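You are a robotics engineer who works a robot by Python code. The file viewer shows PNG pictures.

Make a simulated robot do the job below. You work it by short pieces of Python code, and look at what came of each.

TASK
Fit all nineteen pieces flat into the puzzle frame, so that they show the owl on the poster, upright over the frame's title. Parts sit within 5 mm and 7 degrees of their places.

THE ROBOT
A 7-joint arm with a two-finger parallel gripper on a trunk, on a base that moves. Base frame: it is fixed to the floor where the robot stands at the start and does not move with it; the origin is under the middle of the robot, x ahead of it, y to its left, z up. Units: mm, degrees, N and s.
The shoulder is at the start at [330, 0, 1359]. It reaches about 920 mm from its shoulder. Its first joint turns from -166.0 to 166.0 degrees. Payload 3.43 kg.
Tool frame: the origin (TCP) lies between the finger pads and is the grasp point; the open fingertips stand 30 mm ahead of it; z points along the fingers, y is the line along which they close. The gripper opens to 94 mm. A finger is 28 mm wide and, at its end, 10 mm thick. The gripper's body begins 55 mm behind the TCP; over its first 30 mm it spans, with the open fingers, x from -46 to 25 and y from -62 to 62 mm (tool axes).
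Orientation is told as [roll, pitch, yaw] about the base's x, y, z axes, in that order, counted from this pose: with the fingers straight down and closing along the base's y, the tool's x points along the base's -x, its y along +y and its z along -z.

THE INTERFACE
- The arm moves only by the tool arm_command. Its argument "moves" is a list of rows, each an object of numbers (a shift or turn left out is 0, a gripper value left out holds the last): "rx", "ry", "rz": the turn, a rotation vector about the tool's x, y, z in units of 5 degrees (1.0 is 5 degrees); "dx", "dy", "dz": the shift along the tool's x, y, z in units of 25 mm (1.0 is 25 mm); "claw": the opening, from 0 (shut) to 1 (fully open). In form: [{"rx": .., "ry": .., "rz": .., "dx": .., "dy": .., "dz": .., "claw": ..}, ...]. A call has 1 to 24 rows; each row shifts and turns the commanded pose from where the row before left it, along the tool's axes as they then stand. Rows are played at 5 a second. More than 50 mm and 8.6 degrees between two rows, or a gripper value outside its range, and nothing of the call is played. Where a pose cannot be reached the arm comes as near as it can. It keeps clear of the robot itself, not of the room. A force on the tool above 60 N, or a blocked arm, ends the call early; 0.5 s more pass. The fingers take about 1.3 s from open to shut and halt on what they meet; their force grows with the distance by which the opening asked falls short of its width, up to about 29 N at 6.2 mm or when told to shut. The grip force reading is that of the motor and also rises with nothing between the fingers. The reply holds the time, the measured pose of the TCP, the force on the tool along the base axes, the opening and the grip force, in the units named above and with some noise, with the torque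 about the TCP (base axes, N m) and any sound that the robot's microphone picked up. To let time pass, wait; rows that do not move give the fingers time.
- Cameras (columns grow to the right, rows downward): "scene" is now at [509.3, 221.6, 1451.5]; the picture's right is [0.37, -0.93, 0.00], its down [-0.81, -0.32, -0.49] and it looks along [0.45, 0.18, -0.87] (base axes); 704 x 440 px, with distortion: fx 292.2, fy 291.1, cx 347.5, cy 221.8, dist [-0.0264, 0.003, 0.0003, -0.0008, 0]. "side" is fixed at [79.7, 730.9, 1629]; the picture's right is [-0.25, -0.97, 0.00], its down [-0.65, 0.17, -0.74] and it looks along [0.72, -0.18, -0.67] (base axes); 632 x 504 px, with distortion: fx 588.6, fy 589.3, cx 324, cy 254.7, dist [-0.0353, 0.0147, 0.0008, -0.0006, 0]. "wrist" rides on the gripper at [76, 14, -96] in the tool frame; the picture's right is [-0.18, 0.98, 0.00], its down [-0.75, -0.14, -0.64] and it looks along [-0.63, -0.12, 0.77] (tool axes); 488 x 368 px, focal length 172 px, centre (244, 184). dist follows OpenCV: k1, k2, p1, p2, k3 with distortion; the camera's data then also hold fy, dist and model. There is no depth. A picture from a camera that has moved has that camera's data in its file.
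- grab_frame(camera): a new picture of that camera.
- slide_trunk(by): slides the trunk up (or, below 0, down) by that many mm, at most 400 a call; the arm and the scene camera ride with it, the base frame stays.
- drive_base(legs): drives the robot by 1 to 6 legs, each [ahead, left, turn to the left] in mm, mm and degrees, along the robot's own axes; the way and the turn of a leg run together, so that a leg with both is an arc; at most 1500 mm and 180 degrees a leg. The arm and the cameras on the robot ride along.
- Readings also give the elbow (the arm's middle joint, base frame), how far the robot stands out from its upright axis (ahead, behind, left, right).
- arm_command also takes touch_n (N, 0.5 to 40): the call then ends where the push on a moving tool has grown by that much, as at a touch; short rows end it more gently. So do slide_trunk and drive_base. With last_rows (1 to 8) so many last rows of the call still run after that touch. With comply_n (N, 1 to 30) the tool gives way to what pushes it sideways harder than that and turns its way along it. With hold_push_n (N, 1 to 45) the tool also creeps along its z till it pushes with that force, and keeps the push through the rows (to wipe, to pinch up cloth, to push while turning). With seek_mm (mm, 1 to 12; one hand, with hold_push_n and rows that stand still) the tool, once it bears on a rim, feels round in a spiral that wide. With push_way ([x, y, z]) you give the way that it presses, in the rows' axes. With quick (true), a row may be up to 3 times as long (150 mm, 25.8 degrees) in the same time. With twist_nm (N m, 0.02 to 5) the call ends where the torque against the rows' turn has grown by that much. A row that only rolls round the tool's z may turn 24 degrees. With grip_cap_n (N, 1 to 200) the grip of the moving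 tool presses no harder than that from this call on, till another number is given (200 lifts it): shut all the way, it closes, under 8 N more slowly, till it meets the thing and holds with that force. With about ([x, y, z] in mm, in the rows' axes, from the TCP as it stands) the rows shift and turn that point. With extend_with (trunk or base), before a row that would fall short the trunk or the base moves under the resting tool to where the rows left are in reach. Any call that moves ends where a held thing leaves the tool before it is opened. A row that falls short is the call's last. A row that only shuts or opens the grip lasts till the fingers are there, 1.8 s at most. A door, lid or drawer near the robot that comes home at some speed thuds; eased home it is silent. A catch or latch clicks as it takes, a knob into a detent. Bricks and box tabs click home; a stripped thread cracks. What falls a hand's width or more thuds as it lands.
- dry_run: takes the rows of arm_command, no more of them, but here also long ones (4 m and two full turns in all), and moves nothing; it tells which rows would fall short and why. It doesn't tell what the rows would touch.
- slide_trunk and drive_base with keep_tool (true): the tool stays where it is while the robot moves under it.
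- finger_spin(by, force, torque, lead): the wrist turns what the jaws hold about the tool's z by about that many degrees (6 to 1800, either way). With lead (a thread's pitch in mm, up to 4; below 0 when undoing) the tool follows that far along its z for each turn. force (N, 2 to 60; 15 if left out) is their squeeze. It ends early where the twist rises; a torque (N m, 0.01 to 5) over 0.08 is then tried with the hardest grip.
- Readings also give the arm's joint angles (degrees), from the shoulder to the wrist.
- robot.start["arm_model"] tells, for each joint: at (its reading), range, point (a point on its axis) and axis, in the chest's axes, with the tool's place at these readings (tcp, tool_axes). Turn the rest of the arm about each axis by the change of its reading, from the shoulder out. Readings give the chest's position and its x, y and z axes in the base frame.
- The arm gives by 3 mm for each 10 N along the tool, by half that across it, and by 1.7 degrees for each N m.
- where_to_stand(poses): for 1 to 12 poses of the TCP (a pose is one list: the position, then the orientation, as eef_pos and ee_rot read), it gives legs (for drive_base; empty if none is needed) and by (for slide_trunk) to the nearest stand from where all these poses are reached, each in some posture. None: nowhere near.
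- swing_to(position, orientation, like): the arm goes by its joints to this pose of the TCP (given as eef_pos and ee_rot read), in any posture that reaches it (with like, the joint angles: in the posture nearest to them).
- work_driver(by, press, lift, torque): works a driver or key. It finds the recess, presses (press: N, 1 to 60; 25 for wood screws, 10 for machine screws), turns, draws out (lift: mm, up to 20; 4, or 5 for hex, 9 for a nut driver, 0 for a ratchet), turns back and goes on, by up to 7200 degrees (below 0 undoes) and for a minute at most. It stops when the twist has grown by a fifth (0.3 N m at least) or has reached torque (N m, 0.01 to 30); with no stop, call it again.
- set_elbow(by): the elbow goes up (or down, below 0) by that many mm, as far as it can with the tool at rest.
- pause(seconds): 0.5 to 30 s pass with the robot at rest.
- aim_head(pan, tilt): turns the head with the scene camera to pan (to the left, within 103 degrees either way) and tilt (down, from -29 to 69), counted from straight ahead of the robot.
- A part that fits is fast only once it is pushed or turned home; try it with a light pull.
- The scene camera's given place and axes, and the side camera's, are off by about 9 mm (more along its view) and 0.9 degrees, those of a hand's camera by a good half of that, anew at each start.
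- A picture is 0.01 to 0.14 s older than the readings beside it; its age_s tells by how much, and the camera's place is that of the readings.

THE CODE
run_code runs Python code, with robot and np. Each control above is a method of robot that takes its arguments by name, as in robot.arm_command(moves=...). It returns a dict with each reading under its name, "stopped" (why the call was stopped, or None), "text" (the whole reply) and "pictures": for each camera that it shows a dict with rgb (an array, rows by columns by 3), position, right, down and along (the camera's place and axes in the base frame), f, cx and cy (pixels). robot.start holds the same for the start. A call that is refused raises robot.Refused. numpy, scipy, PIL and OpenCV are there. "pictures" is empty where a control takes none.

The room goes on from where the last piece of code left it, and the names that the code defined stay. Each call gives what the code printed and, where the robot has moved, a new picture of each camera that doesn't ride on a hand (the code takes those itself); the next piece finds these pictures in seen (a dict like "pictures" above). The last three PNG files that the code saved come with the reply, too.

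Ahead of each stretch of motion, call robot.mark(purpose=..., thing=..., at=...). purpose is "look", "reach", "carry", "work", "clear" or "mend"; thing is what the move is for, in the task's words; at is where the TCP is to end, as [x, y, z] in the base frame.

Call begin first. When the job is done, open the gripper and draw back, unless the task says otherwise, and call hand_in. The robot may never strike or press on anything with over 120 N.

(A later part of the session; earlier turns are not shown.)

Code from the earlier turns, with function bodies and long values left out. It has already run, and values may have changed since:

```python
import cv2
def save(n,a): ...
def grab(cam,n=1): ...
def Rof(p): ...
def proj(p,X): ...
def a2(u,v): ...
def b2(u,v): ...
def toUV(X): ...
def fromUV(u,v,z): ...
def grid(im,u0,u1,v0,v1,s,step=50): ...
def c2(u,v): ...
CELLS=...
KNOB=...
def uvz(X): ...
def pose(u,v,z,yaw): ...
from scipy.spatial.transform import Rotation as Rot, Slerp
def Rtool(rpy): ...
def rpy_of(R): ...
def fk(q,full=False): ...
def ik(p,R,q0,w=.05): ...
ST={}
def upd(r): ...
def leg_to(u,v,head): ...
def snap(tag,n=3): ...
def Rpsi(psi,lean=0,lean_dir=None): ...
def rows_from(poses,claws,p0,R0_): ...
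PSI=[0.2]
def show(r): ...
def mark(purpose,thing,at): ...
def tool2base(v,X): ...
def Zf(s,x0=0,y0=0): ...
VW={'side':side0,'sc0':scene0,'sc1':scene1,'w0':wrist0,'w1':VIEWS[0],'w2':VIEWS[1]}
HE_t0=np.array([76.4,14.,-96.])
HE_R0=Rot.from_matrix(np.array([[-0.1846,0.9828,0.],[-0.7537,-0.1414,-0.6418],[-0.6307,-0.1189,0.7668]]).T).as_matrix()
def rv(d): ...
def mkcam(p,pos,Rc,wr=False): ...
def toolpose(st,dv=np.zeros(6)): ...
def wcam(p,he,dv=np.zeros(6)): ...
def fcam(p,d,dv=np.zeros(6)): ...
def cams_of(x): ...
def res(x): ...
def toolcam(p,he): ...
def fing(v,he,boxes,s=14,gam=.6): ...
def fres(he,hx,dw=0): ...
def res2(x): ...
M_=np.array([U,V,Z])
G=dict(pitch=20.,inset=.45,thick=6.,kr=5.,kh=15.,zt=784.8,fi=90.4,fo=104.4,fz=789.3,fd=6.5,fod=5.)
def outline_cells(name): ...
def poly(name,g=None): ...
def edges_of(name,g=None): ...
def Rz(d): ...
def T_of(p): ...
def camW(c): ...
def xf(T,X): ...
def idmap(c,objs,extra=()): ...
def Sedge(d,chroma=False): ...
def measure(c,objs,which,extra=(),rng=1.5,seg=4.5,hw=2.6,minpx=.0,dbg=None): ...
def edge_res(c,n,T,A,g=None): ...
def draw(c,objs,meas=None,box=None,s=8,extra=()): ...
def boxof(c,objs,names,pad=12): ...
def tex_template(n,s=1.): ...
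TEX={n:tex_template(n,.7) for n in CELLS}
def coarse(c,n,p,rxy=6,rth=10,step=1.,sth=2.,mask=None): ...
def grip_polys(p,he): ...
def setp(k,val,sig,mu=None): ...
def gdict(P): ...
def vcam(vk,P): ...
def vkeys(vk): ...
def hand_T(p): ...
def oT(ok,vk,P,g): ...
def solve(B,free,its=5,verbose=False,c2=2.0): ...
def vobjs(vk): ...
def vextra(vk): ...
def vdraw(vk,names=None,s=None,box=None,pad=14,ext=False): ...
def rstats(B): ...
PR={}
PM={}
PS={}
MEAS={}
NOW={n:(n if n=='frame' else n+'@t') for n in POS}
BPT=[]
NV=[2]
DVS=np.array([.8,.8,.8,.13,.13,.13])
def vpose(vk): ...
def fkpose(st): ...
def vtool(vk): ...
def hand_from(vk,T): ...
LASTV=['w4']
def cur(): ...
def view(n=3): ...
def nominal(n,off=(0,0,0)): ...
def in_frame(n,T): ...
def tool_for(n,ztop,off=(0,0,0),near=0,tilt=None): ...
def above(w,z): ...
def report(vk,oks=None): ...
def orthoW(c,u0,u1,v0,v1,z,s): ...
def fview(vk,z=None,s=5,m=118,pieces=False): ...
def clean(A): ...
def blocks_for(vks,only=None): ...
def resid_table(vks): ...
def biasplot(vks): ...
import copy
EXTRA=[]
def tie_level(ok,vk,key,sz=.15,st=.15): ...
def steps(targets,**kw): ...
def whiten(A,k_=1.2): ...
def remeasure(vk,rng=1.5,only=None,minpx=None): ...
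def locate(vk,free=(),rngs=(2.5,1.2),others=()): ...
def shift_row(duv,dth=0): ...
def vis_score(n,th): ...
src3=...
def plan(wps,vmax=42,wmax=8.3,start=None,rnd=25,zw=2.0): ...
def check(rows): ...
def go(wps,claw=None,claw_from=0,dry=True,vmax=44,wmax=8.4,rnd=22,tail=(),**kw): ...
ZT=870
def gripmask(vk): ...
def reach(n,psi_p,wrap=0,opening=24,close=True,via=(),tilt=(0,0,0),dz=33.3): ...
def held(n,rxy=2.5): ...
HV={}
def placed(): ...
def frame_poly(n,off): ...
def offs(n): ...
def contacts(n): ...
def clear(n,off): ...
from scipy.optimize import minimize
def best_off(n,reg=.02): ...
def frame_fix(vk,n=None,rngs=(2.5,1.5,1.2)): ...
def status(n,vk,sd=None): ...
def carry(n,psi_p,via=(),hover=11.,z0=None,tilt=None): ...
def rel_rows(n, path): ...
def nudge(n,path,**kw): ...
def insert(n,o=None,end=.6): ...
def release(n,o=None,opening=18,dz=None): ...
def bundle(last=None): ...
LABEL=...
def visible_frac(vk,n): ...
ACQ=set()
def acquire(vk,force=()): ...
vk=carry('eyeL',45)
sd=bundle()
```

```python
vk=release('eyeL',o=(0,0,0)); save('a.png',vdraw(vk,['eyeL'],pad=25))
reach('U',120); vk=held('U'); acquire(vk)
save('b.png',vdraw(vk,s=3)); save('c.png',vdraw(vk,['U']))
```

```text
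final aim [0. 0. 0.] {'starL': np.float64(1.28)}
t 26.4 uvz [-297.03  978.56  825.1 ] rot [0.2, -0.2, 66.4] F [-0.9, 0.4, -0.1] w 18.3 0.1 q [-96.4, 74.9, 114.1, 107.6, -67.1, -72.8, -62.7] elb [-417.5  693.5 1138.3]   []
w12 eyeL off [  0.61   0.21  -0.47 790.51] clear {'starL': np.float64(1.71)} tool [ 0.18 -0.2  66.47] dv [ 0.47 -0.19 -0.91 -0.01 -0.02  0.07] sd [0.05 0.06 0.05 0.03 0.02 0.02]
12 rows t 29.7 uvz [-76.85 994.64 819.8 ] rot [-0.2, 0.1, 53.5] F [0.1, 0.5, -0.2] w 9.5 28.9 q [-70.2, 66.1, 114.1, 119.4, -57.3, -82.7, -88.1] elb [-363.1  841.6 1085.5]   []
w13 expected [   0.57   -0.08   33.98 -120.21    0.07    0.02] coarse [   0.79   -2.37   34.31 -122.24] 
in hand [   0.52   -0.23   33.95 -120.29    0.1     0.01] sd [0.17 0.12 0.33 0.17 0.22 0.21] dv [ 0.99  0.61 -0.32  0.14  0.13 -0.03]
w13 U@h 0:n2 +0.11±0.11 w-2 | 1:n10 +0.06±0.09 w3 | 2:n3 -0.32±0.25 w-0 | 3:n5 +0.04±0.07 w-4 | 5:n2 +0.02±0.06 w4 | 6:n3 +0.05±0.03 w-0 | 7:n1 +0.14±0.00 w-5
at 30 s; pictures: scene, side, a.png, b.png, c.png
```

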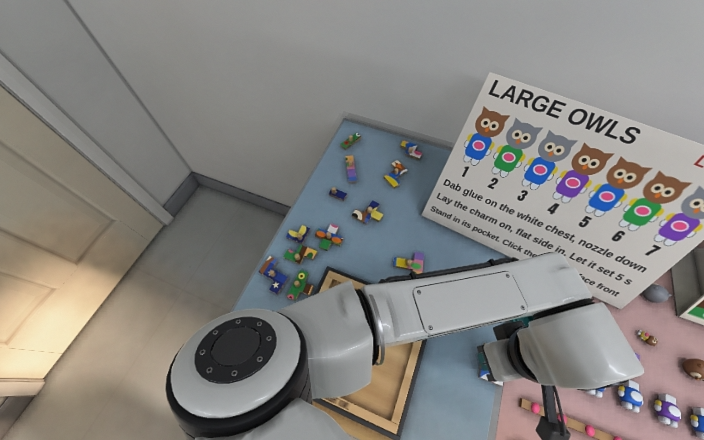

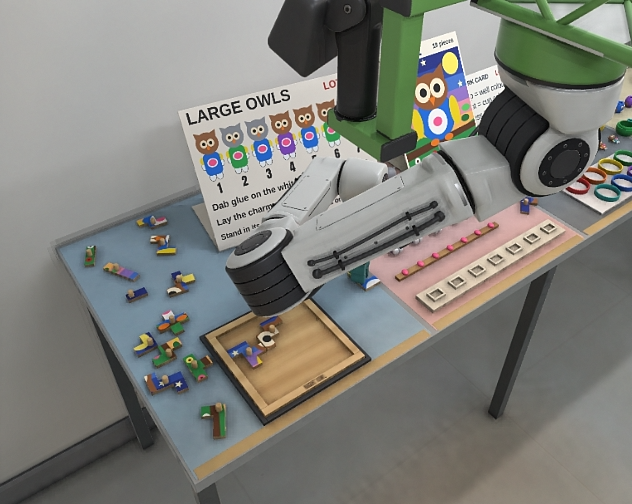

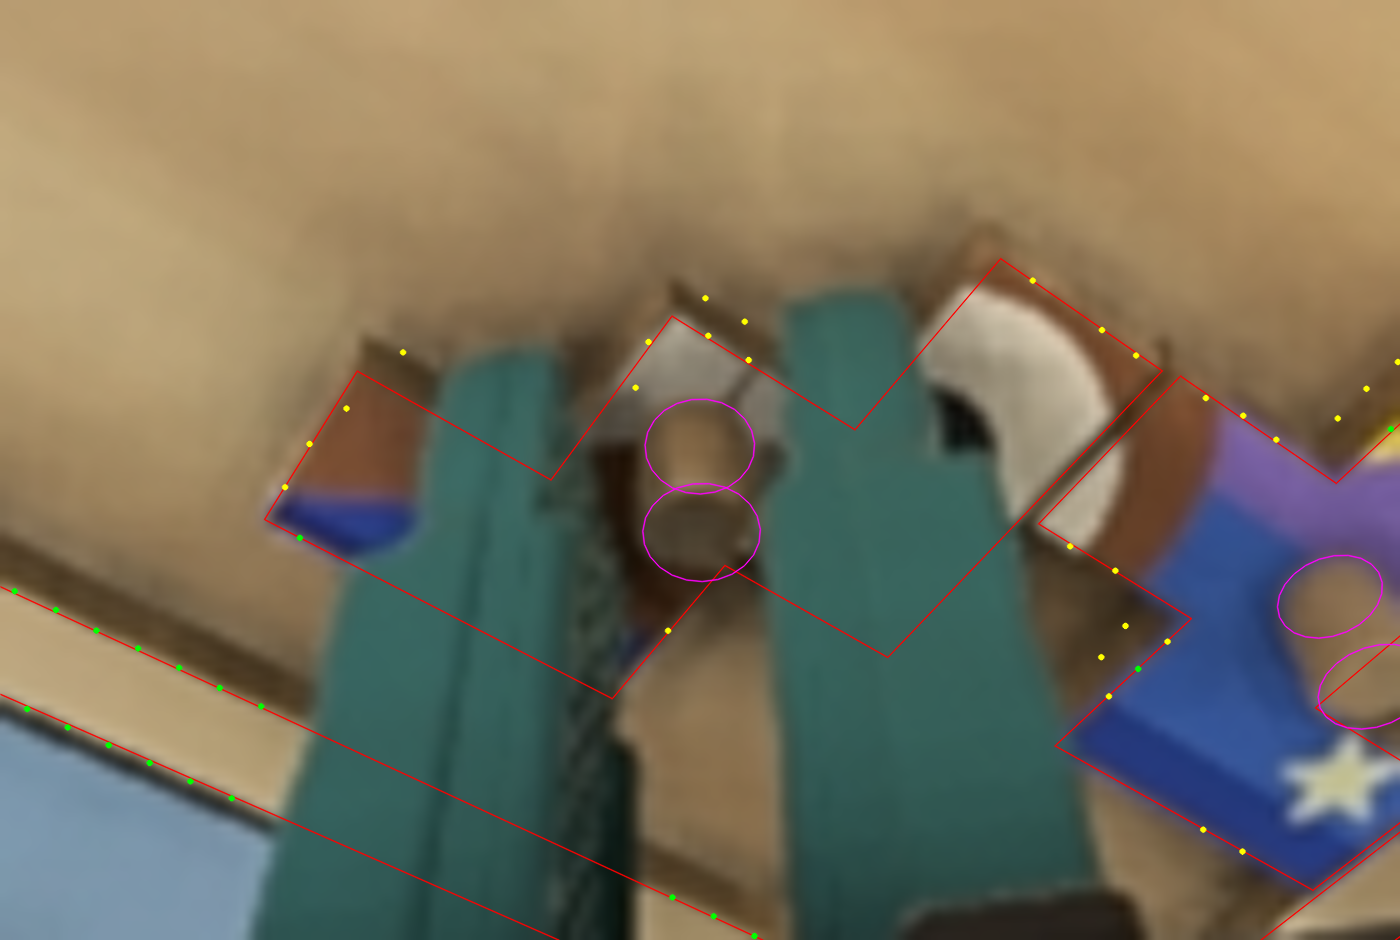

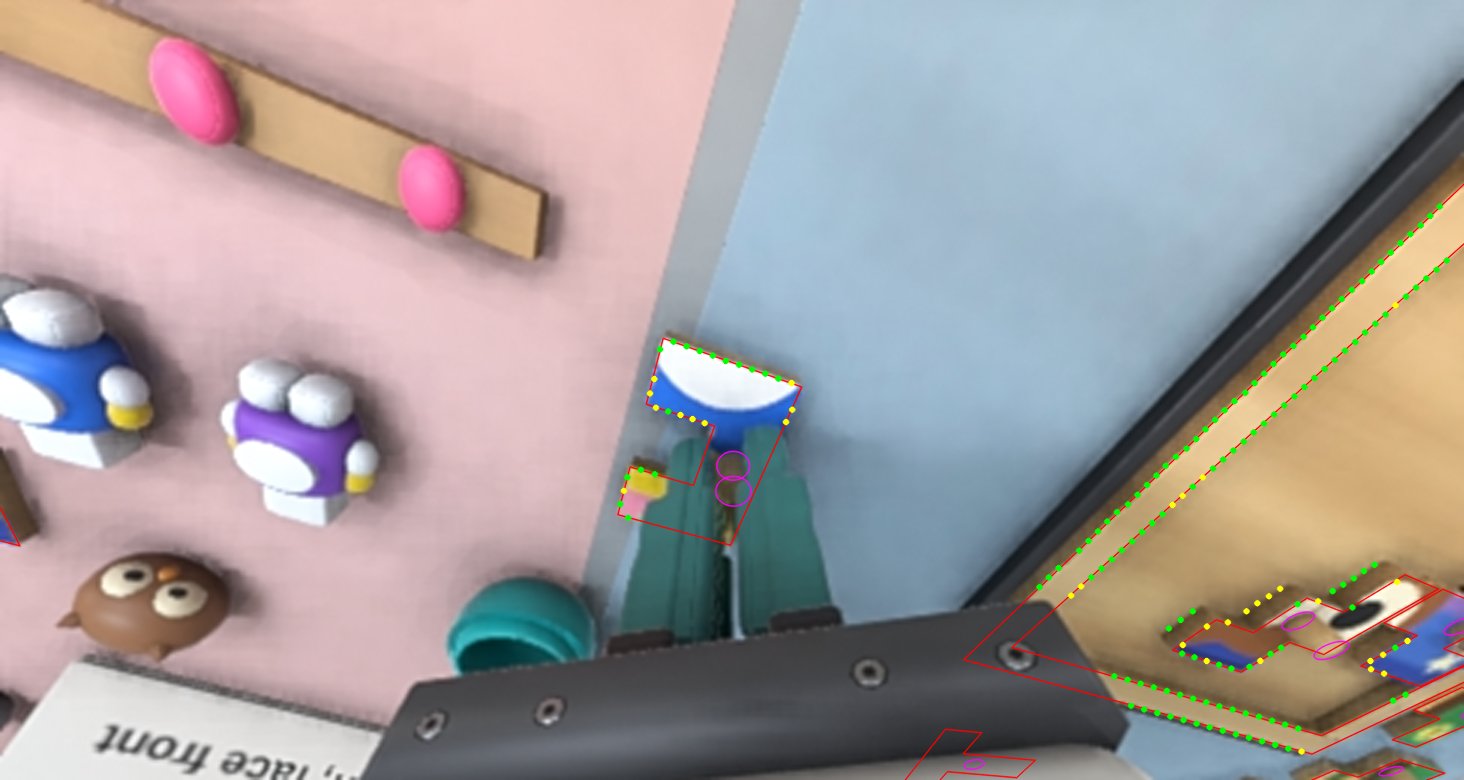

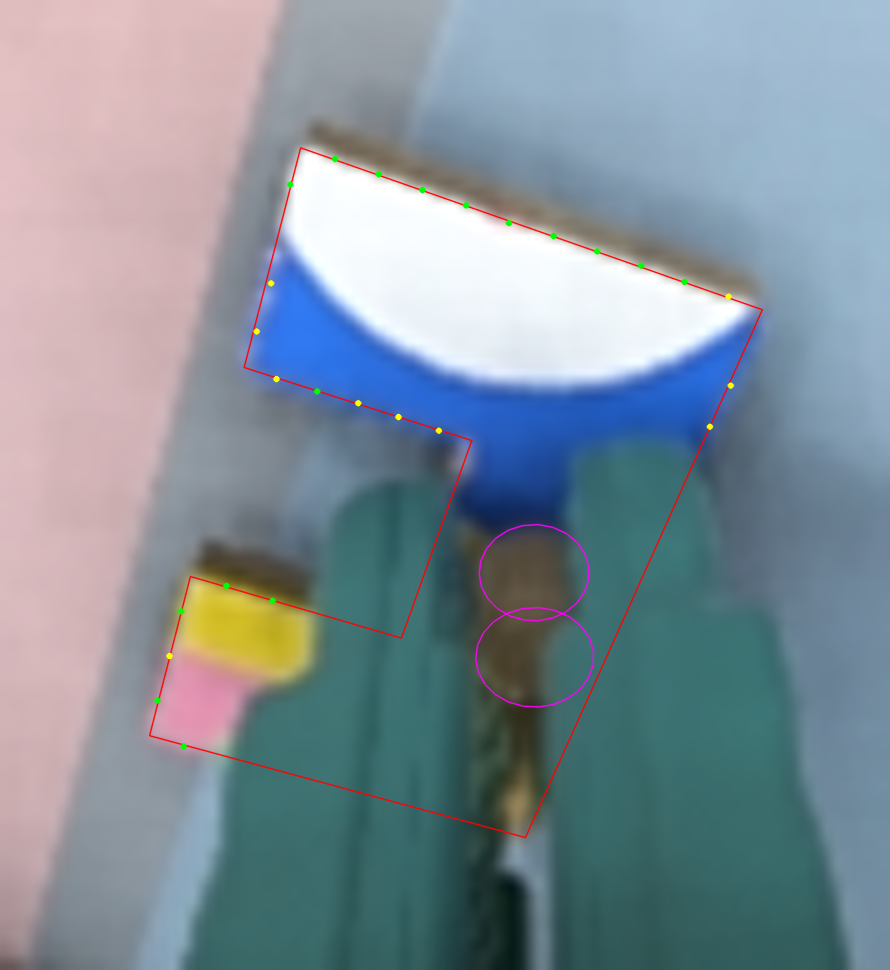

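```python
def tie_release(n,vk):
    def f(P):
        g=gdict(P); R,t=oT(n+'@h',vk,P,g); p=P[n+'@f']; th=np.degrees(np.arctan2(R[1,0],R[0,0]))
        return np.r_[(t[:2]-p[:2])/.2,(th-p[2])/.25]
    EXTRA.append((f,['g',n+'@h',n+'@f','dv:'+vk],(vk,n+'@f','tie')))
print(vpose('w11'),vpose('w12'),in_frame('eyeL',oT('eyeL@h','w12',PR,G)))
tie_release('starL','w8'); tie_release('eyeL','w12')
def frame_fix(vk,n=None,rngs=(2.5,1.5,1.2)):
    for rng in rngs:
        remeasure(vk,rng); seen_=[o for o in MEAS[vk] if o!='frame' and '@h' not in o]
        hk=[NOW[n]] if n else []
        old=[k for k in VW if k[0]=='w' and k!=vk]
        if rng>2: B=blocks_for([vk]); free=['dv:'+vk]
        else: fr=list(dict.fromkeys(seen_+hk)); B=blocks_for([vk])+blocks_for(old,only=fr)+[b for b in EXTRA if b[2][1] in fr]; free=['dv:'+vk]+fr
        sd=solve(B,free,its=4)
    return sd
def release(n,o=None,opening=18,dz=None):
    e=offs(n); o=best_off(n,.35) if o is None else np.array(o,float)
    rows=rel_rows(n,[(o,G['zf']+.15 if dz is None else e[3]+dz)])
    print('final aim',o,clear(n,o)); mark('clear','puzzle piece: '+LABEL[n],np.r_[cur()[0][:2],ZT])
    r=upd(robot.arm_command(moves=rows+[dict(claw=opening/94)])); show(r)
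    setp(n+'@f',nominal(n,o),np.array([1.5,1.5,1.5])); NOW[n]=n+'@f'
    vk=view(5); tie_release(n,vk); sd=frame_fix(vk,n); status(n,vk,sd); print('   by hand pose',in_frame(n,oT(n+'@h',vk,PR,G))); return vk
def alloffs(): print({n:offs(n)[:3].round(2).tolist() for n in placed()})
for n in('starL','eyeL'): PS[n+'@f'][:]=1.5
frame_fix('w13'); alloffs()
vk=carry('U',120); alloffs(); report(vk,['frame','U@h','starL@f','eyeL@f'])
save('b.png',vdraw(vk,s=3)); save('c.png',vdraw(vk,['U','eyeL','starL'],pad=10))
```

```text
(array([-297.61,  978.32,  825.16]), array([ 0.21, -0.24, 66.49])) (array([-296.68,  978.93,  824.19]), array([ 0.18, -0.2 , 66.47])) [  0.77   0.37   0.03 790.4 ]
{'eyeL': [0.91, 0.14, -0.09], 'starL': [-0.16, 0.02, -0.17]}
aim [-0.   -0.27  0.04] {'starL': np.float64(1.44)}
15 rows t 33.1 uvz [-338.86  898.97  834.2 ] rot [0.1, 0.1, 141.9] F [0.6, -0.1, -0.2] w 9.5 28.8 q [-116.5, 68.4, 109.4, 113.0, -62.5, -81.9, -122.3] elb [-381.1  574.1 1105.3]   []
w14 U off [ -0.24   1.16  -0.08 800.72] clear {'starL': np.float64(-0.01)} tool [  0.07   0.21 141.86] dv [ 1.1   0.22  0.66 -0.04 -0.1  -0.04] sd [0.07 0.1  0.09 0.02 0.04 0.01]
   hand [   0.38   -0.2    34.14 -120.36    0.14   -0.05]
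{'eyeL': [1.03, 0.05, 0.1], 'starL': [-0.16, 0.03, -0.18]}
w14 eyeL@f 0:n4 -0.42±0.44 w1 | 1:n3 +0.33±0.05 w3 | 2:n6 +0.21±0.08 w3 | 3:n4 +0.33±0.03 w2 | 4:n8 +0.20±0.09 w5 | 4b:n8 -0.01±0.03 w5 | 6:n14 +0.10±0.05 w-7 | 7:n5 -0.04±0.06 w-3 | 9:n5 +0.09±0.04 w-4
w14 U@h 0:n2 +0.11±0.01 w-2 | 1:n9 +0.18±0.09 w3 | 2:n3 -0.08±0.08 w-0 | 3:n5 +0.14±0.07 w-4 | 5:n2 +0.14±0.08 w4 | 6:n1 +0.01±0.00 w-0 | 7:n1 +0.22±0.00 w-5
w14 starL@f 0:n1 -0.92±0.00 w2 | 1:n6 +0.02±0.12 w-4 | 3:n3 +0.14±0.03 w4 | 4:n3 +0.26±0.03 w1 | 6:n1 +0.13±0.00 w-3 | 7:n5 -0.00±0.14 w4 | 7b:n2 +0.06±0.09 w4 | 8:n6 +0.11±0.03 w-3
w14 frame 0:n33 +0.12±0.08 w7 | 2:n48 +0.28±0.09 w4 | 3:n18 +0.17±0.05 w4 | 4:n49 +0.03±0.16 w-3 | 6:n36 +0.27±0.04 w-5 | 7:n23 +0.30±0.05 w-3
at 33 s; pictures: scene, side, b.png, c.png
```

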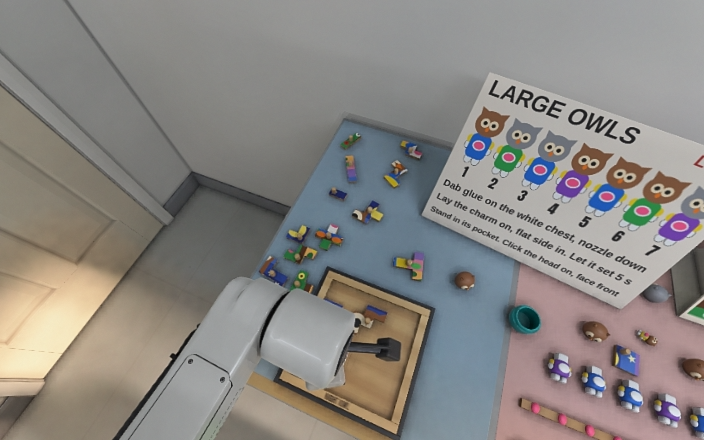

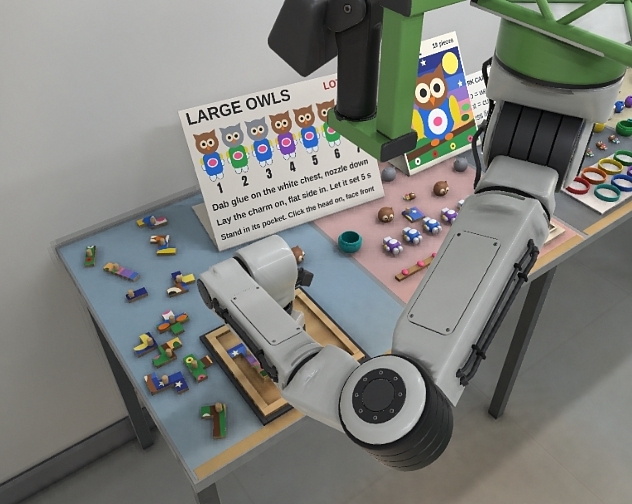

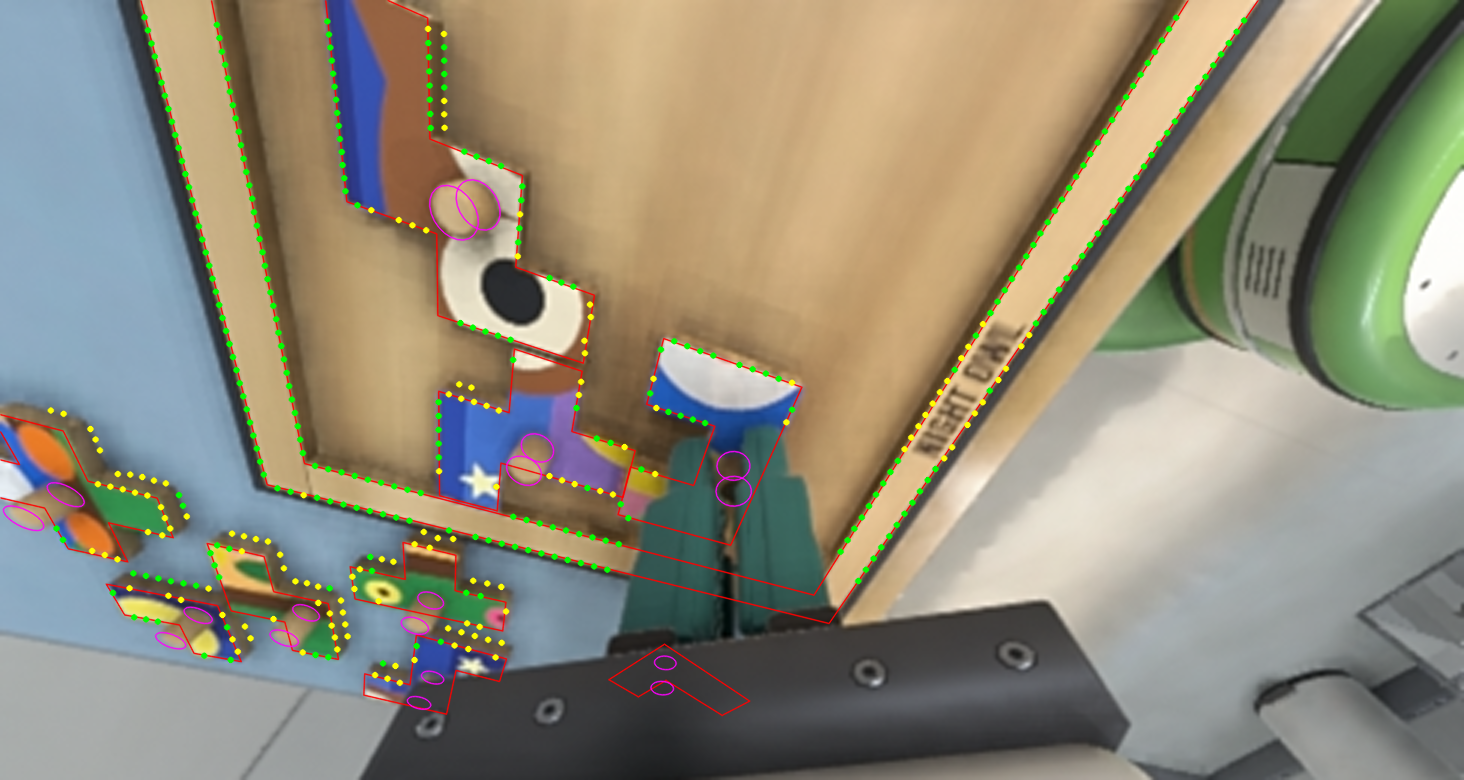

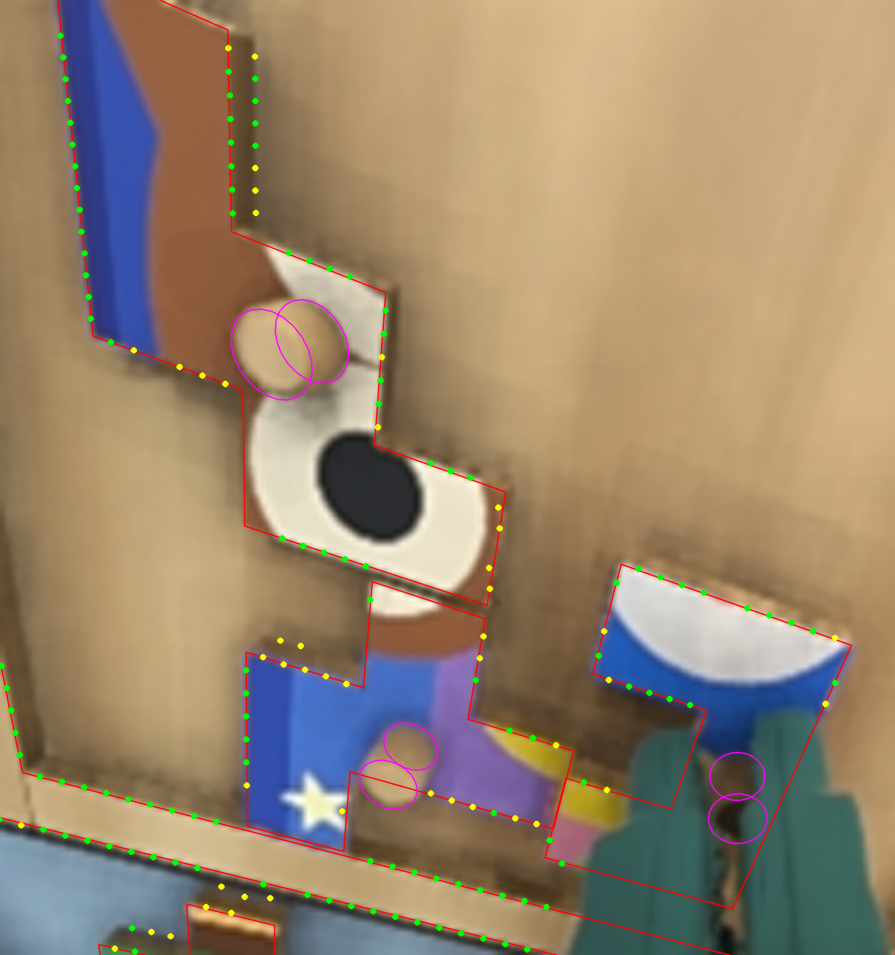

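```python
MOVES=[]
def nudge(n,path,**kw):
    a=LASTV[0]; rows=rel_rows(n,path); e0=offs(n); q0=np.array(ST['joint angles'])
    r=upd(robot.arm_command(moves=rows,**kw)); show(r)
    vk=view(5); sd=frame_fix(vk,n); e=status(n,vk,sd)
    want=np.r_[path[-1][0],path[-1][1]]; e0b=in_frame(n,oT(NOW[n],a,PR,G))
    print('   cmd',want-e0,'err',(e-e0b)-(want-e0),'dq',np.array(r['joint angles'])-q0,'chest z',r.get('chest position')); MOVES.append((a,vk,want-e0,(e-e0b)-(want-e0)))
    return r
r=insert('U',o=np.array([0,-.2,0]))
```

```text
aim [ 0.  -0.2  0. ] {'starL': np.float64(1.37)}
t 35.0 uvz [-339.1   898.64  824.4 ] rot [0.1, 0.1, 141.9] F [0.0, -1.0, -0.4] w 9.5 28.6 q [-116.9, 67.7, 110.3, 112.2, -61.6, -81.2, -121.6] elb [-378.7  575.9 1099.7]   []
w15 U off [ -0.48  -0.    -0.12 791.58] clear {'starL': np.float64(1.15)} tool [  0.06   0.23 141.84] dv [ 0.34 -0.05  1.28 -0.05 -0.12 -0.06] sd [0.05 0.08 0.08 0.01 0.03 0.01]
   hand [   0.38   -0.18   34.11 -120.38    0.15   -0.05]
   cmd [ 0.24 -1.36  0.08 -9.61] err [-0.5   0.22 -0.1   0.44] dq [-0.4 -0.7  0.9 -0.8  0.9  0.7  0.7] chest z [628.1, 316.7, 1250.4]
at 35 s; pictures: scene, side
```

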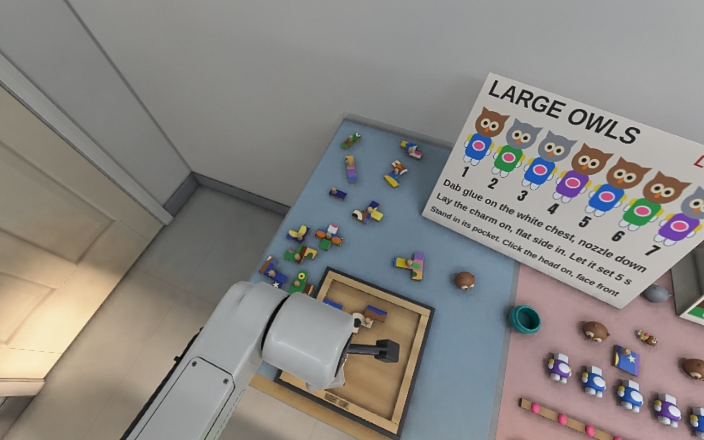

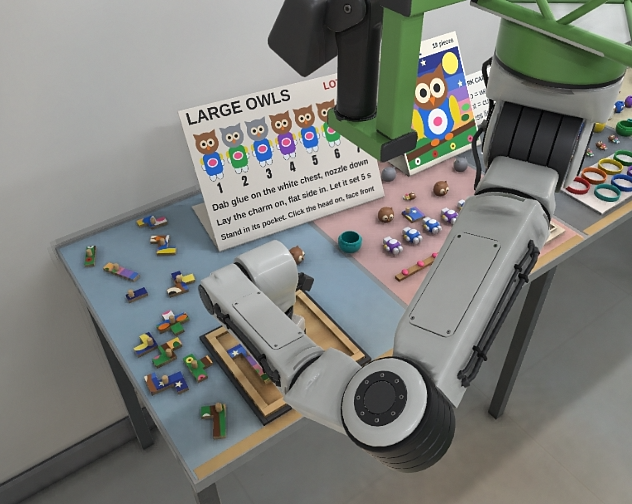

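```python
e=offs('U'); o=np.array([e[0]*.5,0,0]); r=nudge('U',[(o,G['zf']+.2)]*2)
```

```text
t 35.5 uvz [-338.45  896.76  824.  ] rot [0.1, 0.1, 141.8] F [0.0, -0.4, -1.0] w 9.5 28.9 q [-117.0, 67.6, 110.4, 112.4, -61.5, -81.2, -121.8] elb [-375.3  575.8 1098.7]   []
w16 U off [ -1.25  -1.9   -0.36 788.65] clear {'starL': np.float64(2.94)} tool [ -0.31  -0.12 141.61] dv [-0.19  0.99 -1.28  0.46 -0.09 -0.19] sd [0.07 0.08 0.09 0.02 0.04 0.02]
   hand [   0.38   -0.16   34.08 -120.39    0.15   -0.05]
   cmd [ 0.24  0.    0.12 -0.87] err [-1.03 -1.89 -0.35 -2.09] dq [-0.1 -0.1  0.1  0.2  0.1  0.  -0.2] chest z [628.1, 316.7, 1250.4]
at 36 s; pictures: scene, side
```

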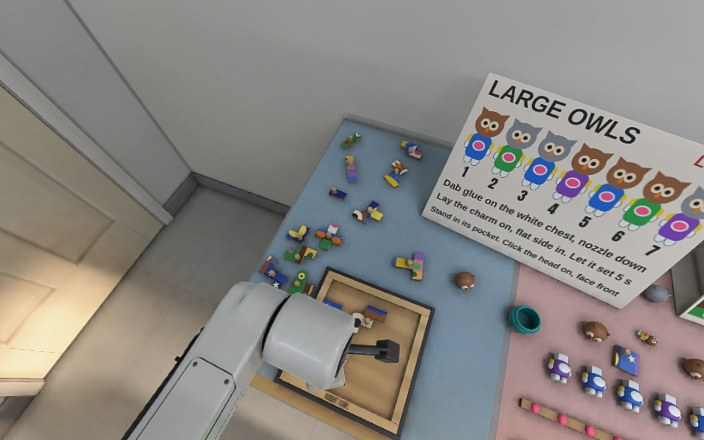

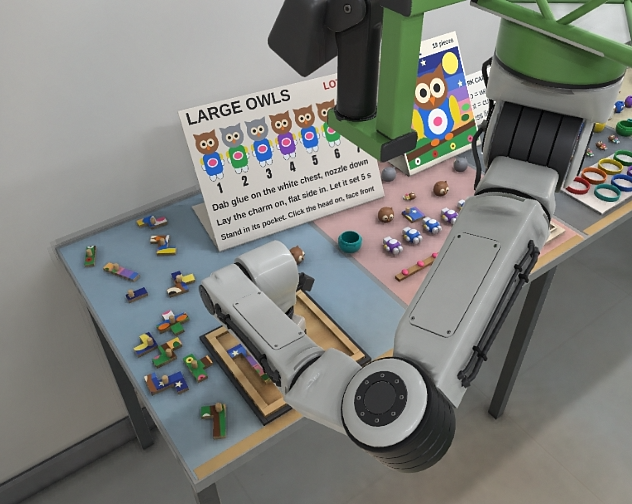

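```python
save('a.png',vdraw('w16',s=3))
def score(vk):
    c=vcam(vk,PR); g=gdict(PR); s=0
    for ok,A in MEAS[vk].items():
        if '@h' in ok: continue
        r=edge_res(c,ok.split('@')[0],oT(ok,vk,PR,g),A,g); s+=(np.exp(-.5*(r/.3)**2)/np.maximum(A[:,7],.15)*.15).sum()
    return s
def dv_for(vk,p,R):
    st=VW[vk]['st']; return np.r_[p-np.array(st['eef_pos']),np.degrees(Rot.from_matrix(R@Rtool(st['ee_rot']).T).as_rotvec())]
def lock(vk,inits):
    best=None; k='dv:'+vk; sc=[]
    for d in inits:
        PR[k]=np.array(d,float)
        for rng in(3.,1.8,1.2):
            remeasure(vk,rng); solve(blocks_for([vk]),[k],its=5)
        s=score(vk); sc.append(round(s))
        if best is None or s>best[0]: best=(s,PR[k].copy(),copy.deepcopy(MEAS[vk]))
    PR[k]=best[1]; MEAS[vk]=best[2]; return sc
p,R=vtool('w15')
print(score('w15'),score('w16'),lock('w16',[np.zeros(6),dv_for('w16',p+[0,0,-.9],R)]))
frame_fix('w16','U',rngs=(1.2,)); status('U','w16'); alloffs()
save('b.png',vdraw('w16',s=3))
```

```text
270.64819586553295 153.4578386660367 [156, 266]
w16 U off [  0.    -0.11  -0.16 790.78] clear {'starL': np.float64(1.25)} tool [  0.04   0.22 141.81] dv [ 1.92  0.77  0.86 -0.03 -0.13  0.01] sd 
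   hand [   0.38   -0.15   34.08 -120.38    0.16   -0.05]
{'eyeL': [1.06, 0.03, 0.11], 'starL': [-0.16, 0.03, -0.17]}
at 36 s; pictures: a.png, b.png
```

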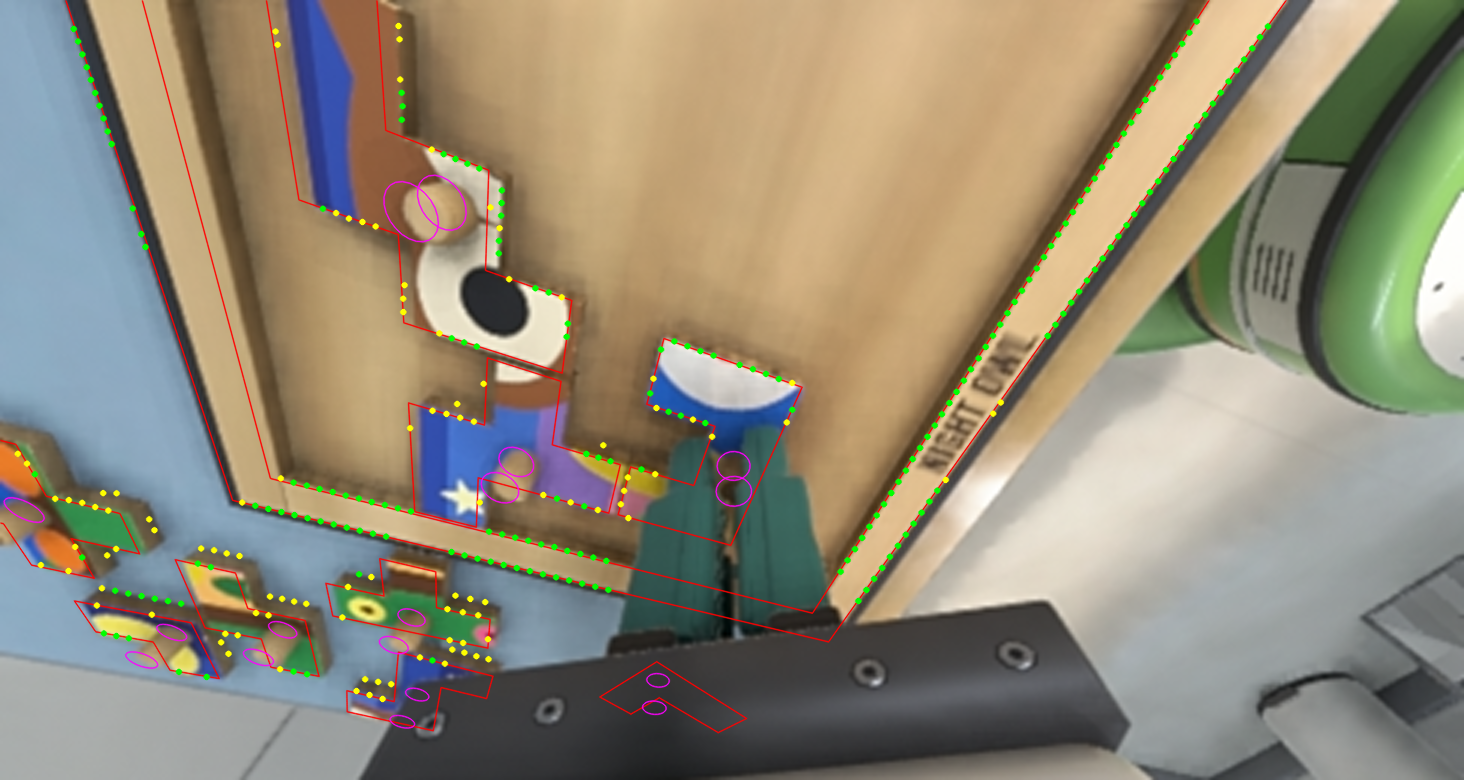

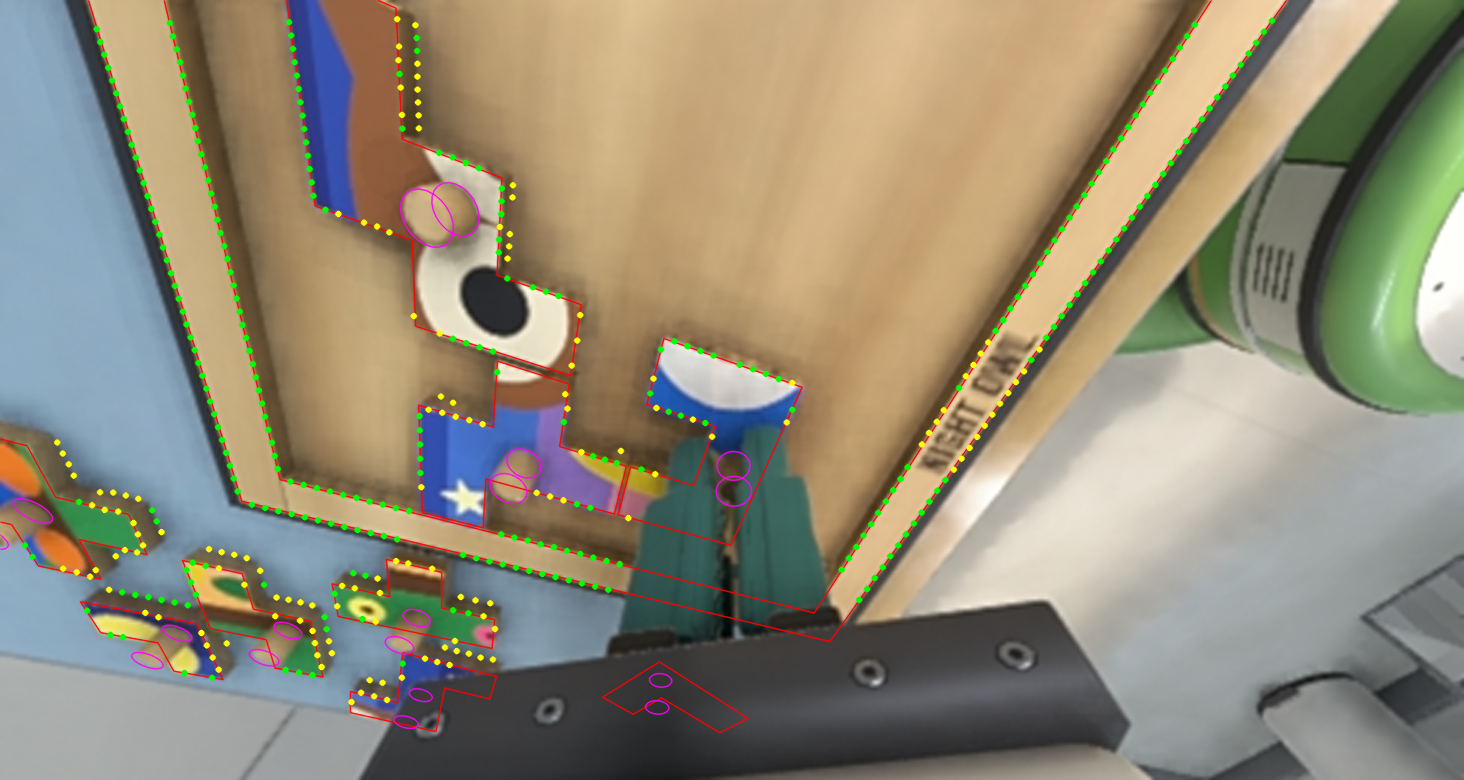

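```python
PRED=[None]
def cmd(rows,**kw):
    p,R=PRED[0] if (PRED[0] is not None and PRED[0][2]==ST['time'] and VW[LASTV[0]]['st']['time']!=ST['time'] and False) else cur()
    if PRED[0] is not None and PRED[0][2]==ST['time'] and VW[LASTV[0]]['st']['time']!=ST['time']: p,R=PRED[0][:2]
    for r in rows:
        p=p+R@np.array([r.get(k,0) for k in('dx','dy','dz')])*25; R=R@rv(np.array([r.get(k,0) for k in('rx','ry','rz')])*5)
    r=upd(robot.arm_command(moves=rows,**kw)); PRED[0]=(p,R,ST['time'],r['stopped']); return r
def autolock(vk):
    v=VW[vk]; inits=[np.zeros(6)]
    Rt=Rof(v).T@HE_R0.T; dc=dv_for(vk,v['position']-Rt@(HE_t0+[1,0,0]),Rot.from_matrix(Rt).as_matrix())
    if PRED[0] is not None and PRED[0][2]==ST['time']:
        d=dv_for(vk,*PRED[0][:2])
        if PRED[0][3]: d[2]=0
        if np.linalg.norm(d[:3])<6: inits=[d,np.r_[d[:3]/2,d[3:]/3],np.zeros(6)]
    if len(inits)==1: inits+=[dc/2,dc]
    sc=lock(vk,inits); b=max(sc)
    if sorted(sc)[-2]<.93*b:
        d=PR['dv:'+vk].copy(); ex=[np.r_[inits[1][:3]+o,0,0,0] for o in([1.3,0,0],[-1.3,0,0],[0,1.3,0],[0,-1.3,0])]
        sc+=lock(vk,[d]+ex)
    print('lock',vk,sc,end=' ')
def view(n=3,auto=True):
    p=grab('wrist',n); p['st']=dict(ST); NV[0]+=1; vk=f'w{NV[0]}'; VW[vk]=p; p['inst']=list(NOW.values()); setp('dv:'+vk,np.zeros(6),DVS); LASTV[0]=vk
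    if auto: autolock(vk)
    return vk
s3=src3[src3.index('def go('):src3.index('ZT=870')].replace("r=upd(robot.arm_command(moves=ch,**kw))","r=cmd(ch,**kw)"); exec(s3)
s3=src3[src3.index('def held('):src3.index('HV={}')].replace("vk=view(5); kt=n+'@t'","vk=view(5,False); VW[vk]['skip']=[n+'@t']; autolock(vk); VW[vk]['skip']=[]; kt=n+'@t'").replace("for rng in(2.5,1.6,1.2):\n            remeasure(vk,rng);","for rng in(2.5,1.6,1.2):\n            remeasure(vk,rng,only=[kh]);"); exec(s3)
_ff=frame_fix
def frame_fix(vk,n=None,rngs=(1.4,1.2)): return _ff(vk,n,rngs)
def nudge(n,path,**kw):
    a=LASTV[0]; rows=rel_rows(n,path); e0=offs(n); q0=np.array(ST['joint angles'])
    r=cmd(rows,**kw); show(r)
    vk=view(5); sd=frame_fix(vk,n); e=status(n,vk,sd)
    want=np.r_[path[-1][0],path[-1][1]]; e0b=in_frame(n,oT(NOW[n],a,PR,G))
    print('   cmd',want-e0,'err',(e-e0b)-(want-e0),'dq',np.array(r['joint angles'])-q0,'chest z',r.get('chest position')); MOVES.append((a,vk,want-e0,(e-e0b)-(want-e0)))
    return r
def release(n,o=None,opening=18):
    e=offs(n); rows=[] if o is None else rel_rows(n,[(np.array(o[:3],float),G['zf']+.2 if len(o)<4 else o[3])])
    mark('clear','puzzle piece: '+LABEL[n],np.r_[cur()[0][:2],ZT])
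    r=cmd(rows+[dict(claw=opening/94)]); show(r)
    setp(n+'@f',nominal(n,e[:3] if o is None else o[:3]),np.array([1.5,1.5,1.5])); NOW[n]=n+'@f'
    vk=view(5,False); VW[vk]['skip']=[n+'@f']; autolock(vk); VW[vk]['skip']=[]
    R,t=oT(n+'@h',vk,PR,G); PR[n+'@f'][:]=[t[0],t[1],np.degrees(np.arctan2(R[1,0],R[0,0]))]
    tie_release(n,vk); sd=frame_fix(vk,n); status(n,vk,sd); print('   by hand pose',in_frame(n,oT(n+'@h',vk,PR,G)),'before',e); return vk
vk=release('U')
reach('stars',-45); vk=held('stars'); acquire(vk)
save('b.png',vdraw(vk,s=3)); save('c.png',vdraw(vk,['stars']))
```

```text
t 36.5 uvz [-338.54  896.8   823.6 ] rot [0.1, 0.1, 141.8] F [0.6, -1.3, 0.4] w 18.1 0.0 q [-116.9, 67.6, 110.4, 112.3, -61.5, -81.1, -121.8] elb [-375.3  575.8 1098.7]   []
lock w17 [273, 273, 175] w17 U off [  0.99  -0.38  -0.12 790.51] clear {'starL': np.float64(1.53)} tool [  0.08   0.19 141.81] dv [ 2.02 -0.2   0.68 -0.04 -0.08  0.01] sd [0.05 0.08 0.08 0.01 0.03 0.01]
   by hand pose [  0.84  -0.36  -0.16 790.2 ] before [  0.    -0.11  -0.16 790.78]
11 rows t 39.6 uvz [-505.01  994.12  818.7 ] rot [-0.1, 0.0, 150.4] F [0.4, -1.1, 0.6] w 9.3 29.1 q [-97.7, 67.7, 95.9, 71.6, -70.1, -77.8, -105.8] elb [-403.4  689.  1105.5]   []
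lock w18 [159, 159, 159] w18 expected [ 0.84  0.76 33.52 45.11 -0.13  0.04] coarse [ 0.37 -1.27 33.63 44.09] 
in hand [ 0.36 -0.3  33.51 45.37 -0.13 -0.02] sd [0.16 0.12 0.16 0.26 0.22 0.21] dv [ 1.25 -0.4   0.32  0.01  0.14 -0.08]
w18 stars@h 0:n6 -0.09±0.09 w2 | 1:n2 +0.02±0.14 w4 | 2:n2 +0.07±0.18 w1 | 3:n2 +0.09±0.04 w-5 | 5:n1 +0.04±0.00 w-3 | 6:n4 -0.04±0.05 w-4 | 7:n9 +0.05±0.07 w2
acquired moon 1.0 157 [-489.78 1087.72  -89.76] [ 2.72 -0.78 -1.26] 68
acquired leaf 1.0 143 [-473.24 1044.81  -90.96] [ 2.26 -0.44  0.54] 51
at 40 s; pictures: scene, side, b.png, c.png
```

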